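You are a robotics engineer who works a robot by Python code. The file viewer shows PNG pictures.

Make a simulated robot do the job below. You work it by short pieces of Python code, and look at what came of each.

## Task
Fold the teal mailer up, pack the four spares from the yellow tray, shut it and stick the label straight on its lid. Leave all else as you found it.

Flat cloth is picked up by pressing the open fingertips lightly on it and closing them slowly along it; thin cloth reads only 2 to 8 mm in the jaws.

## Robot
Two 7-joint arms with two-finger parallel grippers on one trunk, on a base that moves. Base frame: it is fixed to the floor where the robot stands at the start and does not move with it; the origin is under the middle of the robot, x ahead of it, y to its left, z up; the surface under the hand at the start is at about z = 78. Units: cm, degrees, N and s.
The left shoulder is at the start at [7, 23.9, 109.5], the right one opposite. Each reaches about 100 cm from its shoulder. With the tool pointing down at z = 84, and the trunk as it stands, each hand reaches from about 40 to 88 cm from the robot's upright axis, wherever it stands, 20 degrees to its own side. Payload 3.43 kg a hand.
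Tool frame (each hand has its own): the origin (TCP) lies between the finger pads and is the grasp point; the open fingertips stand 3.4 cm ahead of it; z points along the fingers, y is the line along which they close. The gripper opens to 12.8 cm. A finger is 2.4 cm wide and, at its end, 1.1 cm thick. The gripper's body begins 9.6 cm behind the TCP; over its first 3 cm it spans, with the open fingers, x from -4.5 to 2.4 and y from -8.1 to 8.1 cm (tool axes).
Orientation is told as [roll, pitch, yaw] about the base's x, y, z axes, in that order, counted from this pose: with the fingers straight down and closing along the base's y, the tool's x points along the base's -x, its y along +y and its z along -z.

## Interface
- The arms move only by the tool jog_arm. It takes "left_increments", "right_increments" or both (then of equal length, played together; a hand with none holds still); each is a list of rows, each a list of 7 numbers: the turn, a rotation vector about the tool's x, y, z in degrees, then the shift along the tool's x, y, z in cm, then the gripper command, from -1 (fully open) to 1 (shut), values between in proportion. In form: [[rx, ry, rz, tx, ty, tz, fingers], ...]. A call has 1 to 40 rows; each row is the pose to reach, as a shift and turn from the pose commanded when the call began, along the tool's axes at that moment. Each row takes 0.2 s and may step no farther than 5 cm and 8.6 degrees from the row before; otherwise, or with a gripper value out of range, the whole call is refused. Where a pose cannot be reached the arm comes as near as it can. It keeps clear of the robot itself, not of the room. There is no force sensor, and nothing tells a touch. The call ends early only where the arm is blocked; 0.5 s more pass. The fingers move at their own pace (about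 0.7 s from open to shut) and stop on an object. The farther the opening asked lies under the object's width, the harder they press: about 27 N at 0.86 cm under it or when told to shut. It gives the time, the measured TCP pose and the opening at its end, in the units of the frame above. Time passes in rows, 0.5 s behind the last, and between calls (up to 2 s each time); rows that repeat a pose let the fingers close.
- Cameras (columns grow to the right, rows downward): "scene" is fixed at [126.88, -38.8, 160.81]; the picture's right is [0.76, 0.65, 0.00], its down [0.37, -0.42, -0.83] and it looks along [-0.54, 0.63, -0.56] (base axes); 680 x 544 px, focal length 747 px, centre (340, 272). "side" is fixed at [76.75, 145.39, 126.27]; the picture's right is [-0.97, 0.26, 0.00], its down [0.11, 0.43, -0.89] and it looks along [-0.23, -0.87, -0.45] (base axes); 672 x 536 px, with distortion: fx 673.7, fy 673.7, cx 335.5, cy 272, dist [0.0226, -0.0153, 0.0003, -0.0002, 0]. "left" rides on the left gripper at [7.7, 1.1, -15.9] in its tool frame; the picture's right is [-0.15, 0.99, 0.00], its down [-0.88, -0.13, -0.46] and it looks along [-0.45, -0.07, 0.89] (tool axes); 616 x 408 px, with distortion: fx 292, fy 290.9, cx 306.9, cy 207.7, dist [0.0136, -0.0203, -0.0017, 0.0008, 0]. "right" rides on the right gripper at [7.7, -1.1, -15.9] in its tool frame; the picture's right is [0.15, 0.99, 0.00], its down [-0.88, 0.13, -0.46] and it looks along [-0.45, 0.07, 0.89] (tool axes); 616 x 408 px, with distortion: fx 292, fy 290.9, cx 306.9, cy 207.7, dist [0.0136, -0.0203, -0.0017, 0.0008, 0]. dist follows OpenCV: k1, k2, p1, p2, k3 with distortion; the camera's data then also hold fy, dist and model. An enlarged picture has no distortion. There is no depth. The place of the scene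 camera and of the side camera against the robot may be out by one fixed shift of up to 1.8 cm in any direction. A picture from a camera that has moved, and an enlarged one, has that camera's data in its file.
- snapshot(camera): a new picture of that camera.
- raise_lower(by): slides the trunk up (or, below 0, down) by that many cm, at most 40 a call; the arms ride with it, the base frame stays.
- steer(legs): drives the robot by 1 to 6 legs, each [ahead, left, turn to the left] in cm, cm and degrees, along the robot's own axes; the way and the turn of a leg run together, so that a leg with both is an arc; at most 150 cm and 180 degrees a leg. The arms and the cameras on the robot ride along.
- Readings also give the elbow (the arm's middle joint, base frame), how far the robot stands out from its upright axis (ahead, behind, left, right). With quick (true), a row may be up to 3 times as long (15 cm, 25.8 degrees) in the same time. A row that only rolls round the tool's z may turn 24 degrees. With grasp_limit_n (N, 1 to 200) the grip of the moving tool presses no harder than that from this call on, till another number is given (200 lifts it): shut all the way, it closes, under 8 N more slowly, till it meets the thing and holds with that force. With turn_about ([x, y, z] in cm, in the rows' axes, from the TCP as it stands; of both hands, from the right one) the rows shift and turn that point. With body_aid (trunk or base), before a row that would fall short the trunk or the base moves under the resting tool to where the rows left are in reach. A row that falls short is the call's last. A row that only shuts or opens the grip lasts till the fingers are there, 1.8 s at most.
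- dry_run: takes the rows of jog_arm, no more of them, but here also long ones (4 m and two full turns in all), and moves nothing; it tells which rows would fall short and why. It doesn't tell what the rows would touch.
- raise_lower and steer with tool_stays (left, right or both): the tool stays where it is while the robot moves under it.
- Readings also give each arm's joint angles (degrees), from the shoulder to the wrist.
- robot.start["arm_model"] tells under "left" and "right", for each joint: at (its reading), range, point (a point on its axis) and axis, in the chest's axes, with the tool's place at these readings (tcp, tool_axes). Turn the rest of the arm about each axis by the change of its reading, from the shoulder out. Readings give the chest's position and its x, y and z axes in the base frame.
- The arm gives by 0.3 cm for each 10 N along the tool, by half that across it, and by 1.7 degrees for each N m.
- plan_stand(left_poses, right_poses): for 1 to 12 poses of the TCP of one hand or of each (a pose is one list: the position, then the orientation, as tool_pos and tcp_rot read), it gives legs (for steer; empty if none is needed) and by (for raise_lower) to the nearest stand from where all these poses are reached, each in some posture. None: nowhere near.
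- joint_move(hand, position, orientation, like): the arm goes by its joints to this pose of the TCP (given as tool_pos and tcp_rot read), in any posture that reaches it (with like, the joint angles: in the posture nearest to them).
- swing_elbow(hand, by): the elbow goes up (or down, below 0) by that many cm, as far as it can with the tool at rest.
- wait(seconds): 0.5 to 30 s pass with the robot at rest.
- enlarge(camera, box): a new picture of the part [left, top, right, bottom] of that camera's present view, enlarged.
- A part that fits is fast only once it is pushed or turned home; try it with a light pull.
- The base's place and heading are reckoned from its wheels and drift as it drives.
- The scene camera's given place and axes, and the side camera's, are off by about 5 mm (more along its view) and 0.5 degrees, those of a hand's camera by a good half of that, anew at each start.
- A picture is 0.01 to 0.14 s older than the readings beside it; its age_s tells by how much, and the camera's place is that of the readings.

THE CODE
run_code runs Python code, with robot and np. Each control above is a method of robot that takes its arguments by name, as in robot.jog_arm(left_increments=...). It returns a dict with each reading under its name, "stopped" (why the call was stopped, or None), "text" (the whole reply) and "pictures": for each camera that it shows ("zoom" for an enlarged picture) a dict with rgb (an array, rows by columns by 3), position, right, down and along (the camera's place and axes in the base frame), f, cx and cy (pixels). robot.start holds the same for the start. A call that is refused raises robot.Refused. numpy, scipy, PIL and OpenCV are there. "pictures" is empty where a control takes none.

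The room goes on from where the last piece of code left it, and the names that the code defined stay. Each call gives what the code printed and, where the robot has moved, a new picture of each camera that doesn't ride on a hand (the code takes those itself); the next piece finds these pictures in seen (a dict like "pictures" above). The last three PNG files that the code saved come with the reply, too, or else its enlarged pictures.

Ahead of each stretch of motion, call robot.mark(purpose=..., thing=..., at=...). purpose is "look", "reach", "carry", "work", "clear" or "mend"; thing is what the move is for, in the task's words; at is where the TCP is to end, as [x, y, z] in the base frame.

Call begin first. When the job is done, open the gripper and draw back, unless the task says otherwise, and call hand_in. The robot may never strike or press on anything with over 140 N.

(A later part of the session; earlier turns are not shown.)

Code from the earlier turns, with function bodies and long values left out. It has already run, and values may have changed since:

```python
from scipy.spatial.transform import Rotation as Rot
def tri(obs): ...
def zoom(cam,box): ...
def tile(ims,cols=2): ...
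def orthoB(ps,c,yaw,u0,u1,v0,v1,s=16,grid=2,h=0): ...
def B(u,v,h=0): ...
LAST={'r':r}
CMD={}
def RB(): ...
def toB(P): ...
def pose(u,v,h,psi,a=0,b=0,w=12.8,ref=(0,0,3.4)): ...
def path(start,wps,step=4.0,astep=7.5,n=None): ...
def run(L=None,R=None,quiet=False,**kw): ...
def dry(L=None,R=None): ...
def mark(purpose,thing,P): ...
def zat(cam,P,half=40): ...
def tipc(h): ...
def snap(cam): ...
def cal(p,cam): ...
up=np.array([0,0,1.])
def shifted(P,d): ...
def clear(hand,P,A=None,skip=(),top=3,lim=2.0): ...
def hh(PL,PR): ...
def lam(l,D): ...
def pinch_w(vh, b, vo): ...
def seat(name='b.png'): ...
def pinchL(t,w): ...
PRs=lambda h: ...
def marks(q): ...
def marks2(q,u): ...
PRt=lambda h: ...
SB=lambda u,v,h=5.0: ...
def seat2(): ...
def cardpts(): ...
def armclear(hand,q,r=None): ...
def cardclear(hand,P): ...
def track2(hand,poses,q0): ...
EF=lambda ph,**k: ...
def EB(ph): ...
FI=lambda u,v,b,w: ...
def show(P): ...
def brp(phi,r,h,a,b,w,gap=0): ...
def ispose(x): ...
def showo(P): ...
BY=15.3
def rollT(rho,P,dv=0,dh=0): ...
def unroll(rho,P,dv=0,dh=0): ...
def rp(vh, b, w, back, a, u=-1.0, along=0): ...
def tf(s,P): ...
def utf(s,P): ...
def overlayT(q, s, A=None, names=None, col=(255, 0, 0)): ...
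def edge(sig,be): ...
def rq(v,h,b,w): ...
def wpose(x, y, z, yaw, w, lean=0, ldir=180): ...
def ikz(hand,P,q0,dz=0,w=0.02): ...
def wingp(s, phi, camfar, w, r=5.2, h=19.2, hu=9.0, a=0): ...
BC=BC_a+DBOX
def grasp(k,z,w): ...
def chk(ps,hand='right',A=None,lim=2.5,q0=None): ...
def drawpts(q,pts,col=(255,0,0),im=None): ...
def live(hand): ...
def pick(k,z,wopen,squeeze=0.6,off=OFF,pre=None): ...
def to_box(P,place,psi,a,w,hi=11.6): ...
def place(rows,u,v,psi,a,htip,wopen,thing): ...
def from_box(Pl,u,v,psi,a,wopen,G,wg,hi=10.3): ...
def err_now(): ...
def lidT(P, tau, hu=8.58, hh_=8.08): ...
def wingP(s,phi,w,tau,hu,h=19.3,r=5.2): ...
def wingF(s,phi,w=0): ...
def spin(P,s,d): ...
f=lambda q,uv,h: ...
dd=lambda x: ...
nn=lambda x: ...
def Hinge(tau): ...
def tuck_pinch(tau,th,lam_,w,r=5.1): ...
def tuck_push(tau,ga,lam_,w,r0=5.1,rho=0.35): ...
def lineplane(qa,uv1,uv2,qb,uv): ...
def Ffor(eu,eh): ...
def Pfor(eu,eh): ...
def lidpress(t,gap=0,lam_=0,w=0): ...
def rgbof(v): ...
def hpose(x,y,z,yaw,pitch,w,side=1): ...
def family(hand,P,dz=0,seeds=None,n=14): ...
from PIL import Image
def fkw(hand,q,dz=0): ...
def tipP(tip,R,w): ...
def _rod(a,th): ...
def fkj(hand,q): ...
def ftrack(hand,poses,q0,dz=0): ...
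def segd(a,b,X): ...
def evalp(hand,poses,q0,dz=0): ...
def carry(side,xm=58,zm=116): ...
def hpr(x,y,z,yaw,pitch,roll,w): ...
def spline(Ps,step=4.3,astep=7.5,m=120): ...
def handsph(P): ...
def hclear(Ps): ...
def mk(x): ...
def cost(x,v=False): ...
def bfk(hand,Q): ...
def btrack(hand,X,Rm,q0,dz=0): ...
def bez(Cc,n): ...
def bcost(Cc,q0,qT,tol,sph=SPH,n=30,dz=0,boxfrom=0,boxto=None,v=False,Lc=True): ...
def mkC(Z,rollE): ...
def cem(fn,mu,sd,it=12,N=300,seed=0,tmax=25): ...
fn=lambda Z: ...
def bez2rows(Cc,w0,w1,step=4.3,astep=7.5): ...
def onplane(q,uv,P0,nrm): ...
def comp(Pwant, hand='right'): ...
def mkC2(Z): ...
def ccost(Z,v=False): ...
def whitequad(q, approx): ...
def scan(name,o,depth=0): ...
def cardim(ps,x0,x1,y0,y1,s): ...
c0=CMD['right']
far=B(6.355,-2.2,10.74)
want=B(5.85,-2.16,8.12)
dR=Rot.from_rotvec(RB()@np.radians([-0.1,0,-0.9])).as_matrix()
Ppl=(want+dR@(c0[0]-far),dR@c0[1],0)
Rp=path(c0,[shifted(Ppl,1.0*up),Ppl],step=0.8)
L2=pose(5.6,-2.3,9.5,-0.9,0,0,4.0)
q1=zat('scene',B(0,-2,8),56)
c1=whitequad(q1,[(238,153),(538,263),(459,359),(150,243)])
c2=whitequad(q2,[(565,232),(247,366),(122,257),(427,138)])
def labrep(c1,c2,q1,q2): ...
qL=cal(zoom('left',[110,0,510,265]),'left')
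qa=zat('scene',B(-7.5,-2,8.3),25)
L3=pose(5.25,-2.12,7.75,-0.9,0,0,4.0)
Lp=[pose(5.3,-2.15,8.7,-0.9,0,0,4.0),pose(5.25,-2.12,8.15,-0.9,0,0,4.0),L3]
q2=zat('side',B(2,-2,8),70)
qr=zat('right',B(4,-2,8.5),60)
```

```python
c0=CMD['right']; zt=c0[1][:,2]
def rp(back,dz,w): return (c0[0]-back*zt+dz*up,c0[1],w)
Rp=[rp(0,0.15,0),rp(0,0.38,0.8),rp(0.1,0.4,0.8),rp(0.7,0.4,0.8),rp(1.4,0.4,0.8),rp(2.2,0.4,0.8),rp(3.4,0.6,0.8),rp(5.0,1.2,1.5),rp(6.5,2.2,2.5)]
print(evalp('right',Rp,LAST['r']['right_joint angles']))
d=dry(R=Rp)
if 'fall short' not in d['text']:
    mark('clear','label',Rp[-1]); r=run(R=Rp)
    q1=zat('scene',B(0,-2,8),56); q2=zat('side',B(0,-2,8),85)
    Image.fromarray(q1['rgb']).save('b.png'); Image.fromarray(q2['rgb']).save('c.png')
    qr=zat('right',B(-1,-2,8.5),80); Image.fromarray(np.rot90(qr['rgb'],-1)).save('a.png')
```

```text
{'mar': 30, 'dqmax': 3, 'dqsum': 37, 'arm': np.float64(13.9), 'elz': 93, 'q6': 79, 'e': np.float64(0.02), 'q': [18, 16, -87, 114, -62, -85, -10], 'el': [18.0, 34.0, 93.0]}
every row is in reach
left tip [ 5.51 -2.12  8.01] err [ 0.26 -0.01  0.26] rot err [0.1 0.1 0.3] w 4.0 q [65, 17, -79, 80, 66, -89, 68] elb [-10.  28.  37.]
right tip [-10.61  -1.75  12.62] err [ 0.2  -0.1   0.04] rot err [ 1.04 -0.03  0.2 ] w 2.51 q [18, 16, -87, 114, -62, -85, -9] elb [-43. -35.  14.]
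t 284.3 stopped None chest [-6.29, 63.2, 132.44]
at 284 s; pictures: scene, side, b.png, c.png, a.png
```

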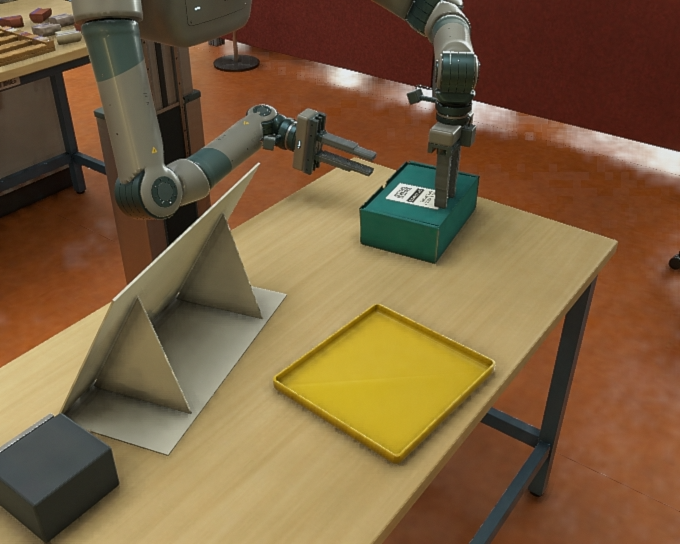

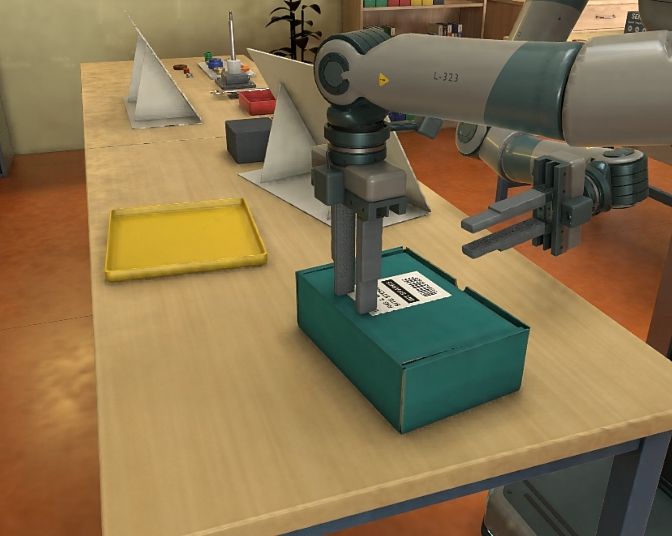

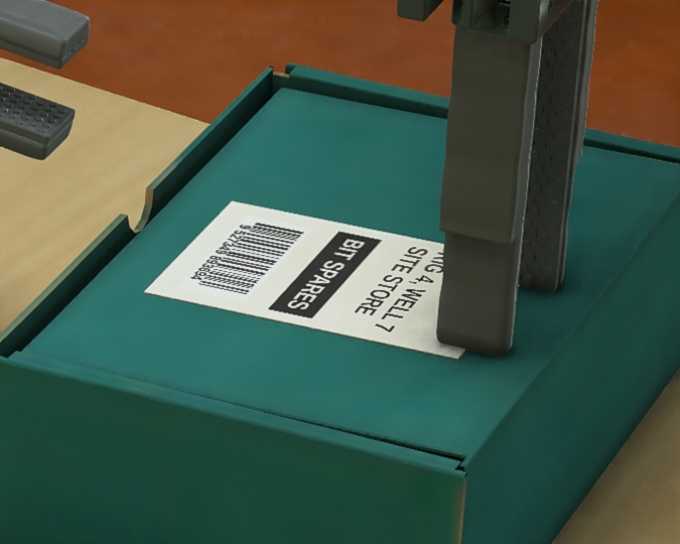

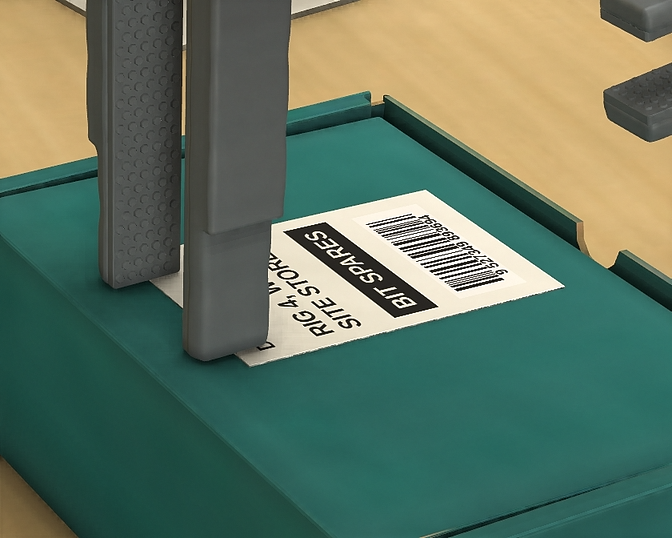

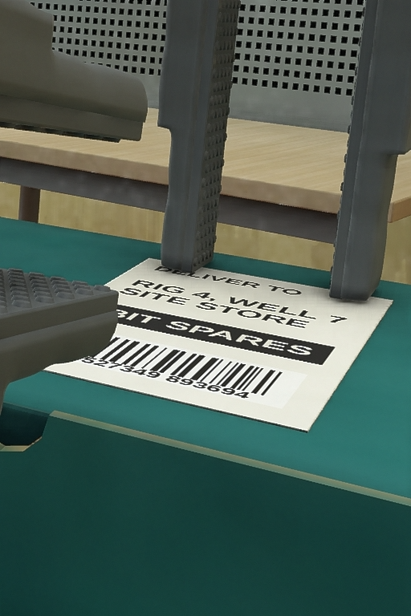

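```python
def lp(u,h): return pose(u,-2.05,h,-0.9,0,0,4.0)
Lp=[lp(5.25,7.58),lp(5.25,7.58),lp(5.25,7.58),lp(5.25,8.3),lp(4.4,9.0),lp(2.2,9.2),lp(0.2,8.9),lp(-0.2,8.2),lp(-0.25,7.75),lp(-0.25,7.45),lp(-0.25,7.45)]
print(min(hh(P,CMD['right']) for P in Lp+[lp(-4.6,7.2)]))
mark('work','label',Lp[-1]); r=run(L=Lp)
q1=zat('scene',B(0,-2,8),56); q2=zat('side',B(0,-2,8),85)
Image.fromarray(q1['rgb']).save('b.png'); Image.fromarray(q2['rgb']).save('c.png')
```

```text
4.7
left tip [ 0.03 -2.08  7.9 ] err [ 0.27 -0.02  0.45] rot err [-0.1 -0.1  0.3] w 4.0 q [63, 20, -80, 92, 65, -91, 76] elb [-11.  30.  36.]
right tip [-10.65  -1.72  12.62] err [ 0.16 -0.07  0.05] rot err [1.25 0.07 0.1 ] w 2.51 q [18, 16, -87, 114, -62, -85, -9] elb [-43. -35.  14.]
t 286.6 stopped None chest [-6.3, 63.32, 132.46]
at 287 s; pictures: scene, side, b.png, c.png
```

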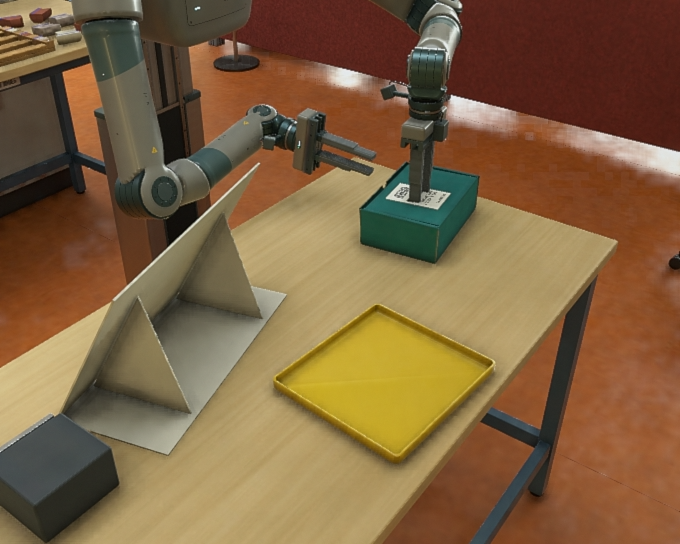

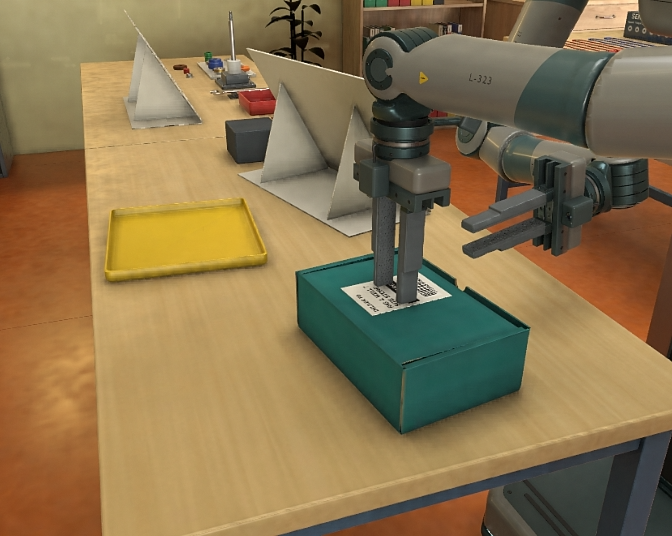

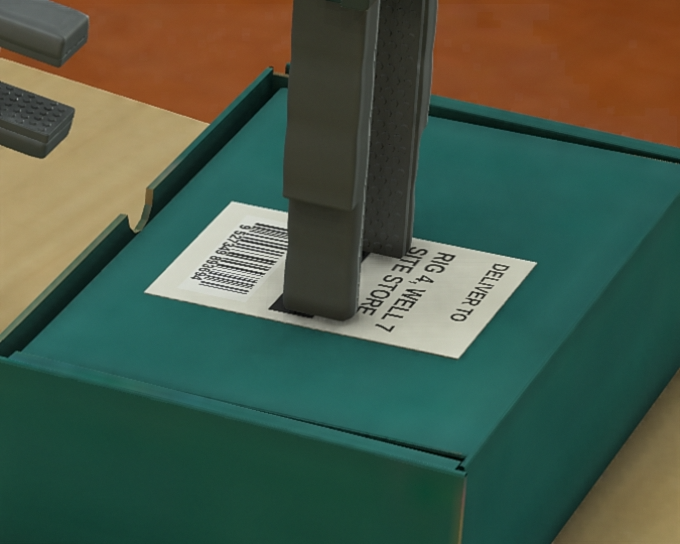

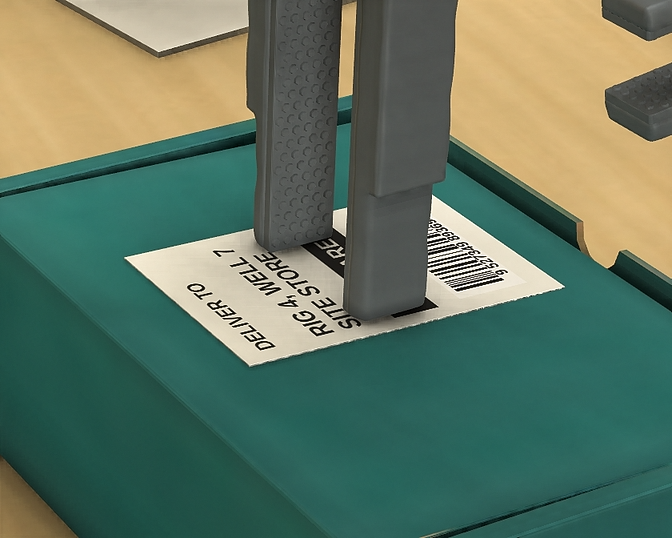

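```python
Lp=[lp(-0.25,8.2),lp(-1.2,8.9),lp(-3.2,9.0),lp(-4.5,8.6),lp(-4.65,8.0),lp(-4.65,7.6),lp(-4.65,7.3),lp(-4.65,7.3)]
mark('work','label',Lp[-1]); r=run(L=Lp)
q1=zat('scene',B(0,-2,8),56); q2=zat('side',B(0,-2,8),85)
Image.fromarray(q1['rgb']).save('b.png'); Image.fromarray(q2['rgb']).save('c.png')
```

```text
left tip [-4.39 -1.92  7.81] err [0.26 0.13 0.51] rot err [0.  0.  0.3] w 4.0 q [61, 22, -81, 100, 63, -93, 82] elb [-12.  31.  35.]
right tip [-10.62  -1.71  12.7 ] err [ 0.19 -0.05  0.13] rot err [1.25 0.07 0.1 ] w 2.51 q [18, 16, -87, 114, -62, -85, -9] elb [-43. -35.  14.]
t 288.3 stopped None chest [-6.29, 63.37, 132.45]
at 288 s; pictures: scene, side, b.png, c.png
```

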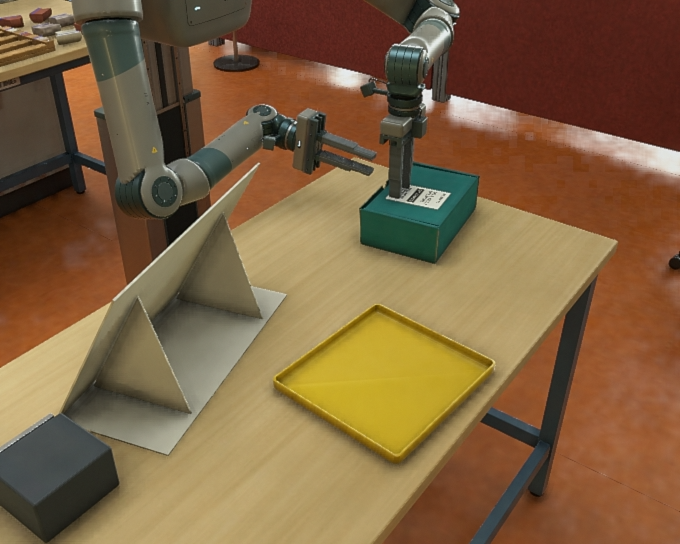

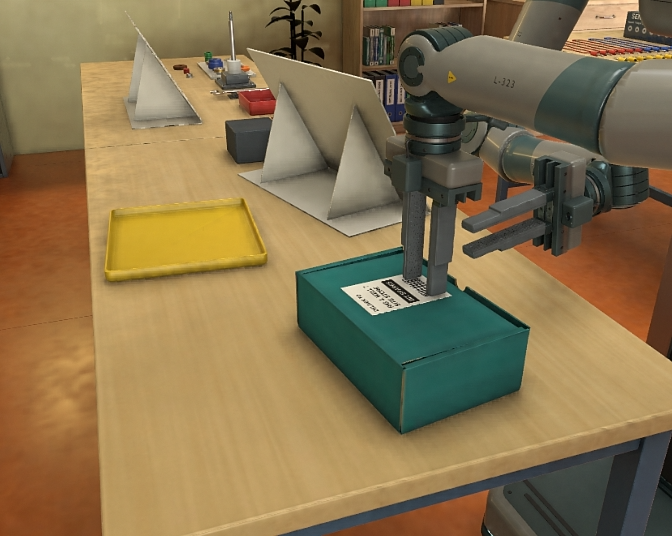

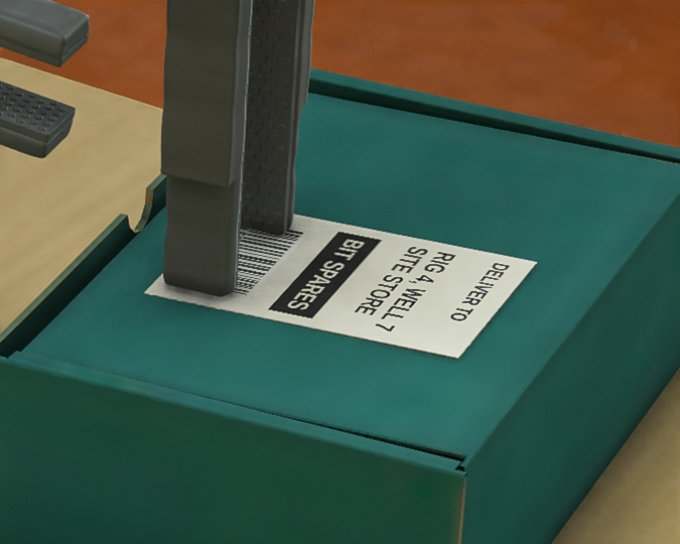

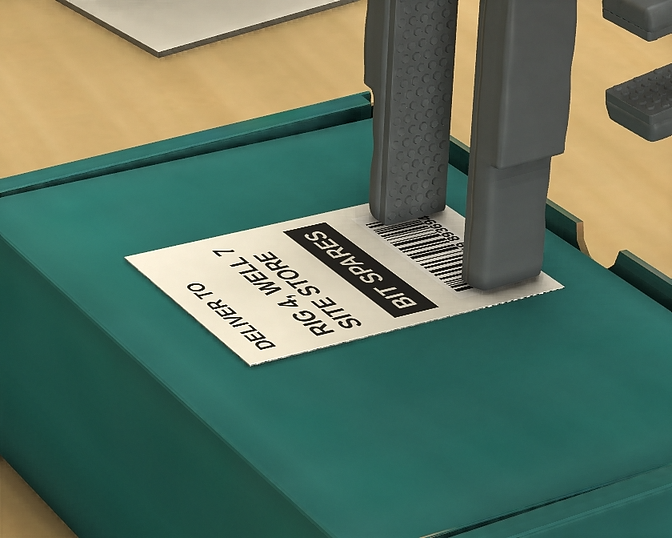

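```python
ca=whitequad(q1,[(232,202),(537,263),(459,358),(144,292)]); qa1=q1; qa2=q2
Lp=[lp(-4.65,7.62),lp(-4.35,7.64),lp(-4.05,7.65),lp(-3.75,7.66)]
mark('work','label',Lp[-1]); r=run(L=Lp)
q1=zat('scene',B(0,-2,8),56); q2=zat('side',B(0,-2,8),85)
Image.fromarray(q1['rgb']).save('b.png'); Image.fromarray(q2['rgb']).save('c.png')
cb=whitequad(q1,[(232,202),(537,263),(459,358),(144,292)]); print(ca.round(1),cb.round(1))
Image.fromarray((np.abs(q2['rgb'].astype(int)-qa2['rgb'].astype(int))*3).clip(0,255).astype(np.uint8)).save('a.png')
```

```text
left tip [-3.69 -2.03  7.85] err [0.07 0.02 0.19] rot err [0.  0.2 0.2] w 4.0 q [61, 21, -80, 99, 64, -92, 81] elb [-12.  31.  35.]
right tip [-10.58  -1.76  12.67] err [ 0.23 -0.11  0.1 ] rot err [1.25 0.07 0.1 ] w 2.51 q [18, 16, -87, 114, -62, -85, -9] elb [-43. -35.  14.]
t 289.6 stopped None chest [-6.25, 63.32, 132.43]
[[232.5 201.5]
 [537.1 261.5]
 [458.  357.8]
 [143.2 292.8]] [[234.2 201.8]
 [540.4 262.2]
 [461.3 358.7]
 [146.  293.4]]
at 290 s; pictures: scene, side, b.png, c.png, a.png
```

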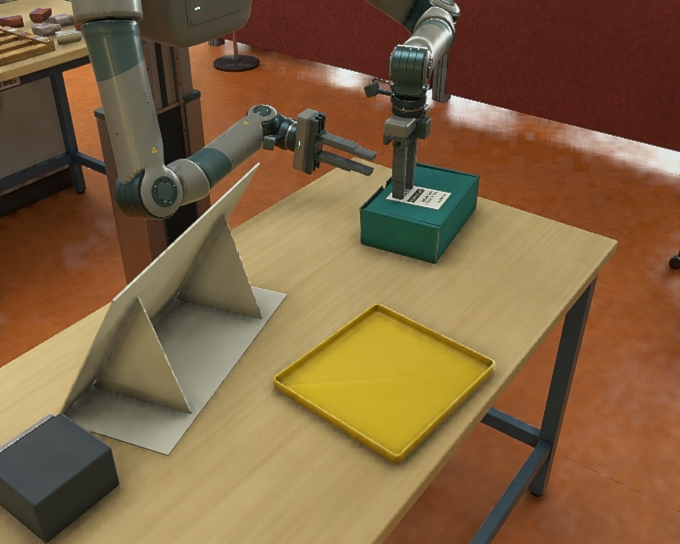

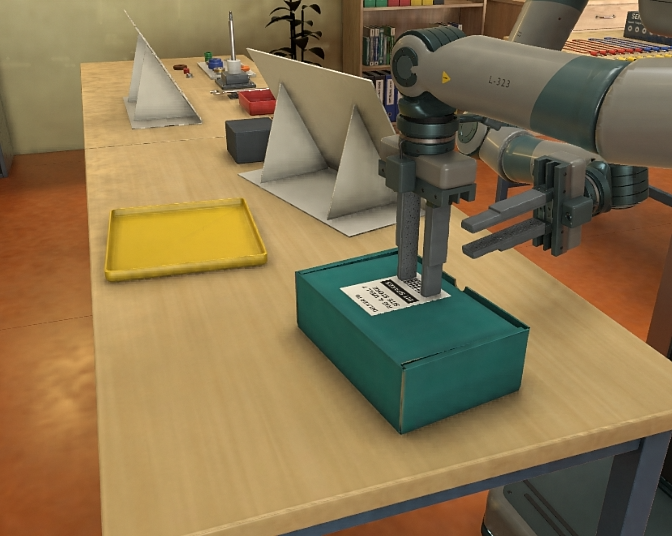

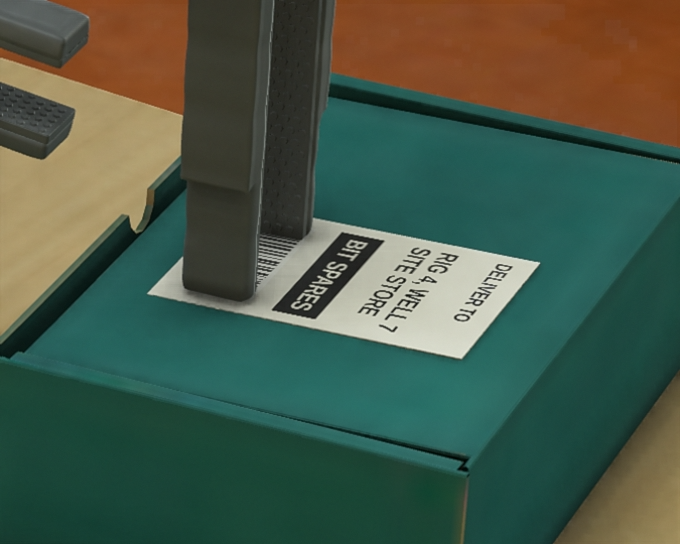

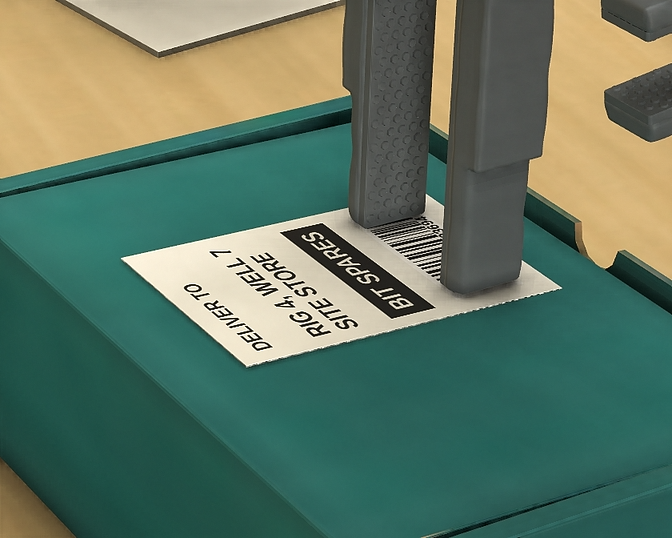

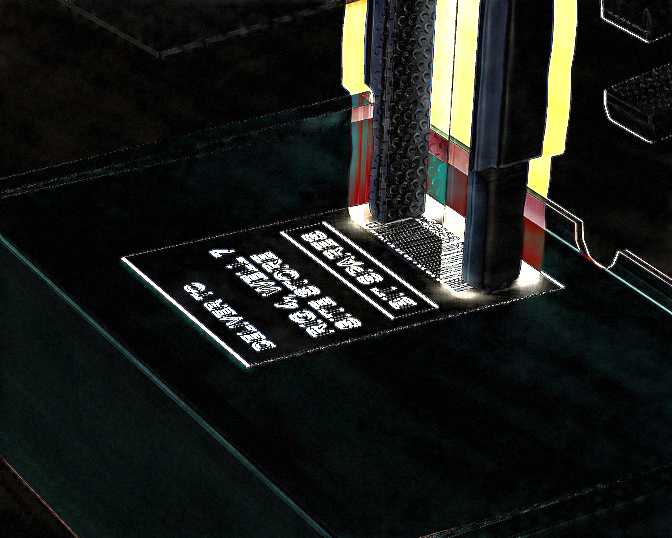

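```python
Lf=pose(-1,6,25,0,0,0,12.8)
Lp=[lp(-3.75,8.8)]+path(lp(-3.75,8.8),[pose(-3.3,-1,13,-0.5,0,0,6),Lf],step=3.5)
c0=CMD['right']; Rf=(c0[0]+RB()@np.array([-3.5,0,9.0]),c0[1],12.8)
Rp=path(c0,[(c0[0]+RB()@np.array([-2.0,0,3.5]),c0[1],4.5),Rf],n=len(Lp))
print(len(Lp),min(hh(a,b) for a,b in zip(Lp,Rp)),evalp('right',Rp,LAST['r']['right_joint angles']),[clear('right',P,top=1,lim=4) for P in Rp],min(cardclear('right',P) for P in Rp))
d=dry(L=Lp,R=Rp)
if 'fall short' not in d['text']:
    mark('clear','mailer',Lf); r=run(L=Lp,R=Rp)
    q1=zat('scene',B(0,0,6),75); q2=zat('side',B(0,0,5),135)
    Image.fromarray(q1['rgb']).save('b.png'); Image.fromarray(q2['rgb']).save('c.png')
    qL=snap('left'); Image.fromarray(qL['rgb']).save('a.png')
```

```text
7 6.4 {'mar': 15, 'dqmax': 4, 'dqsum': 44, 'arm': np.float64(16.3), 'elz': 92, 'q6': 86, 'e': np.float64(0.03), 'q': [18, 14, -87, 129, -62, -93, -26], 'el': [18.0, 35.0, 92.0]} [[], [], [], [], [], [], []] 25.3
every row is in reach
left tip [-0.75  5.98 25.32] err [0.24 0.   0.32] rot err [-0.4 -0.2  0.3] w 12.8 q [78, 32, -76, 108, 82, -100, 81] elb [-10.  38.  47.]
right tip [-14.28  -2.07  21.64] err [ 0.03 -0.4   0.07] rot err [ 1.15  0.07 -0.1 ] w 12.79 q [18, 14, -88, 130, -62, -93, -24] elb [-43. -33.  14.]
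t 292.3 stopped None chest [-6.25, 63.31, 132.69]
at 292 s; pictures: scene, side, b.png, c.png, a.png
```

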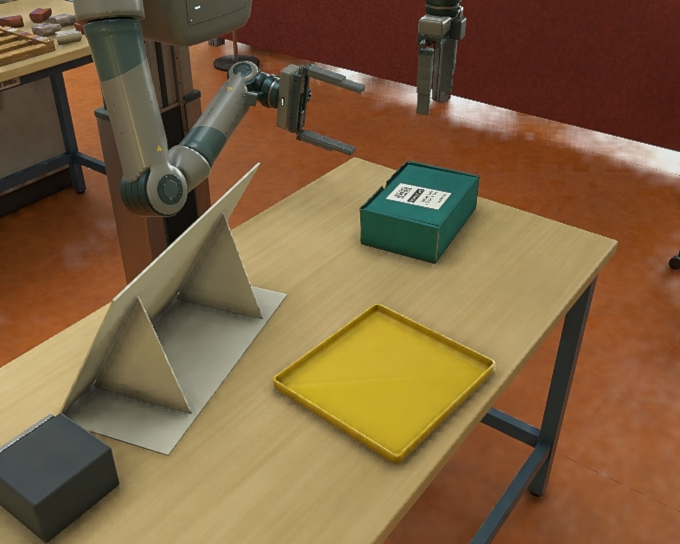

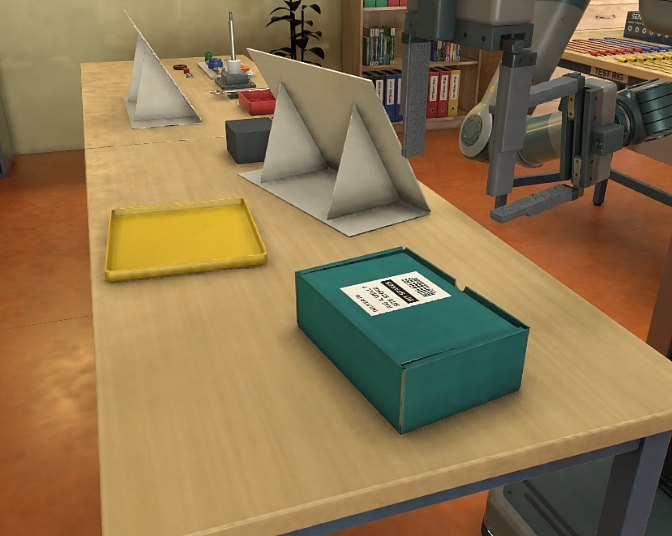

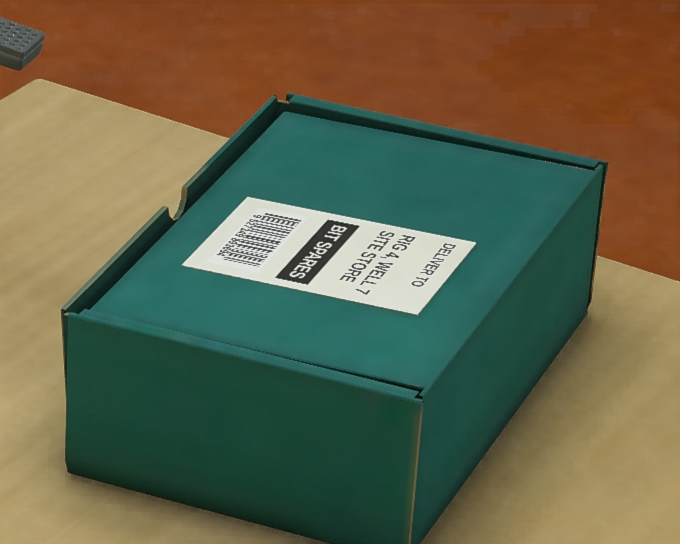

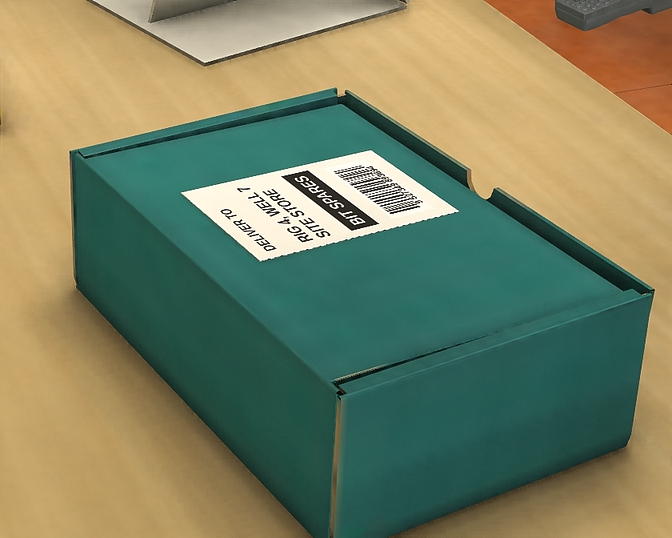

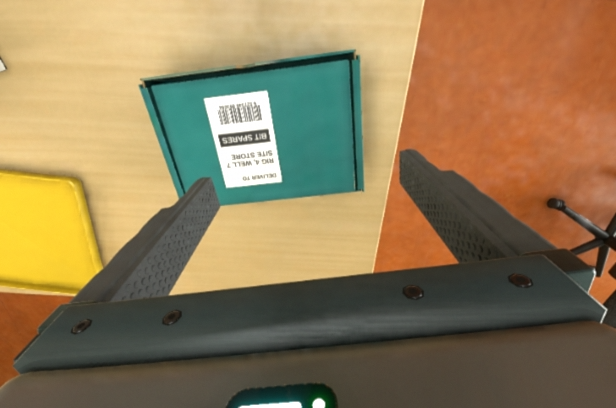

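```python
qL=cal(zoom('left',[115,35,395,220]),'left'); im=orthoB([qL],BC,BY-0.8,-10,10,-14.5,14.5,s=30,grid=1,h=7.85); Image.fromarray(im).save('a.png')
c1=whitequad(q1,[(248,197),(476,242),(417,314),(182,265)]); c2=whitequad(q2,[(459,211),(260,262),(181,192),(371,150)]); LC=labrep(c1,c2,q1,q2)
obs={'FL':((285,112),(631,290)),'BR':((419,389),(82,157)),'FR':((79,314),(342,104)),'BL':((598,169),(334,383))}
for k,(a,b) in obs.items():
    X,e=tri([(q1,a),(q2,b)]); print('lid',k,toB(X).round(2),e)
s0=robot.start['pictures']; 
Image.fromarray(tile([s0['scene']['rgb'],seen['scene']['rgb'],s0['side']['rgb'],seen['side']['rgb']])).save('b.png')
```

```text
NL [-5.69  1.95  7.76] [0.01, 0.01]
FL [5.73 1.78 8.13] [0.01, 0.01]
FR [ 5.61 -5.87  8.12] [0.0, 0.0]
NR [-5.83 -5.7   7.75] [0.01, 0.01]
centre [-0.04 -1.96  7.94] len 11.44 7.65 yaw -0.84 -0.98 pitch -1.86 roll 0.06
lid FL [-7.71 11.67  7.64] [0.15, 0.15]
lid BR [  7.94 -11.95   8.04] [0.08, 0.08]
lid FR [ -8.16 -11.63   7.5 ] [0.07, 0.07]
lid BL [ 8.39 11.63  8.08] [0.07, 0.07]
at 292 s; pictures: a.png, b.png
```

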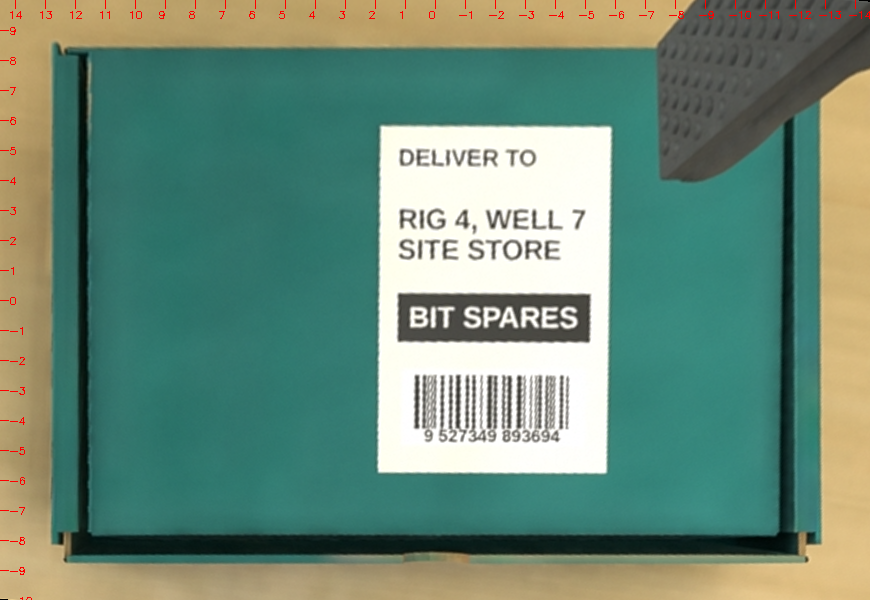

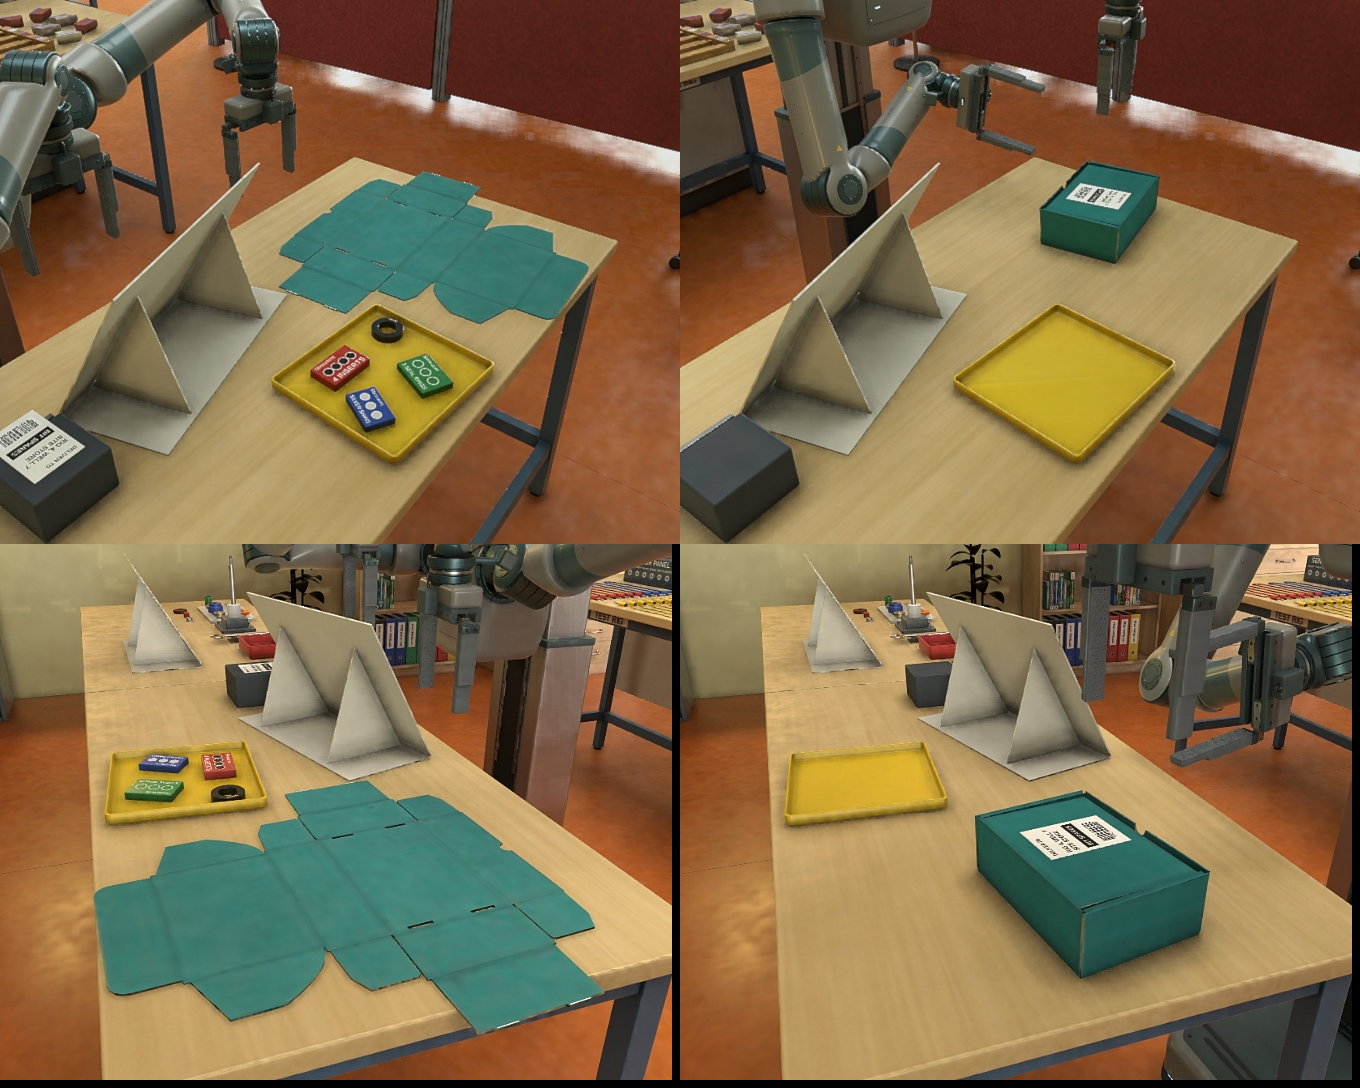

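```python
qa=zat('scene',B(-8,-12.3,4.5),28); qb=zat('side',B(-8,12.3,4.5),45); qc=zat('scene',B(-8,12.3,8),18); qd=zat('side',B(-8,-12.3,8),20)
ref=lambda v:[B(-8.3+0.014*v+0.1,v,h) for h in (0,4,8.1)]
Image.fromarray(tile([drawpts(qa,ref(-12.5)),drawpts(qb,ref(12.7)),qc['rgb'],qd['rgb']])).save('a.png')
for k,(a,b) in {'wallR':((62,310),(346,91)),'wallL':((276,96),(654,290))}.items():
    X,e=tri([(q1,a),(q2,b)]); print(k,toB(X).round(2),e)
```

```text
wallR [ -8.77 -12.21   7.89] [0.02, 0.02]
wallL [-8.43 12.42  7.92] [0.03, 0.03]
at 292 s; pictures: a.png
```

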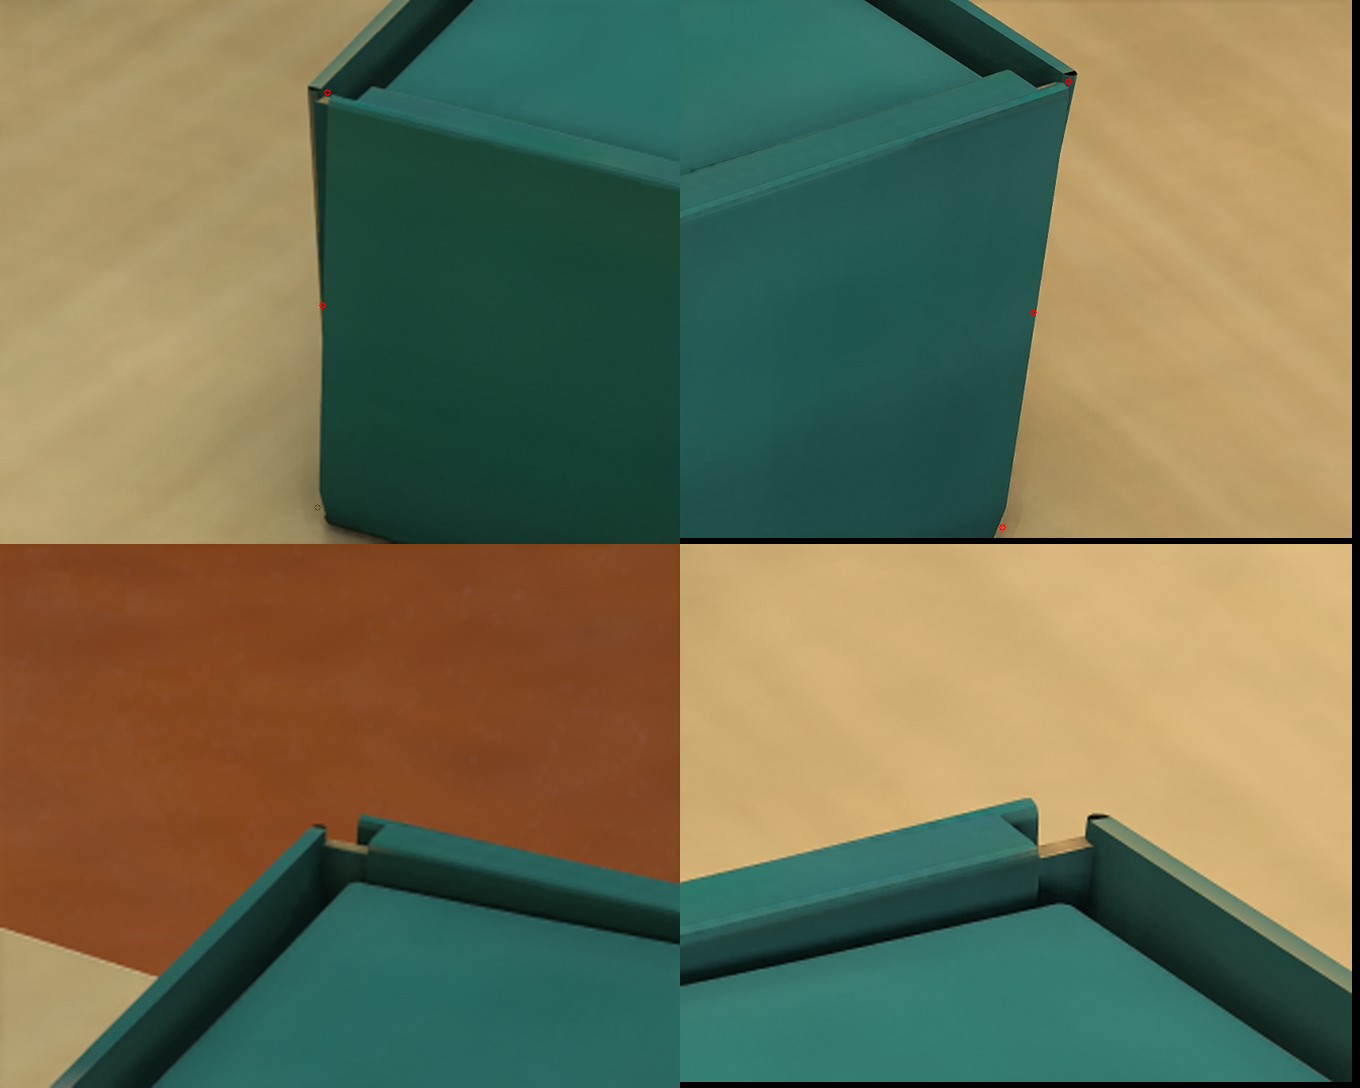

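Request:
hand_in()

```text
Handed in.
```

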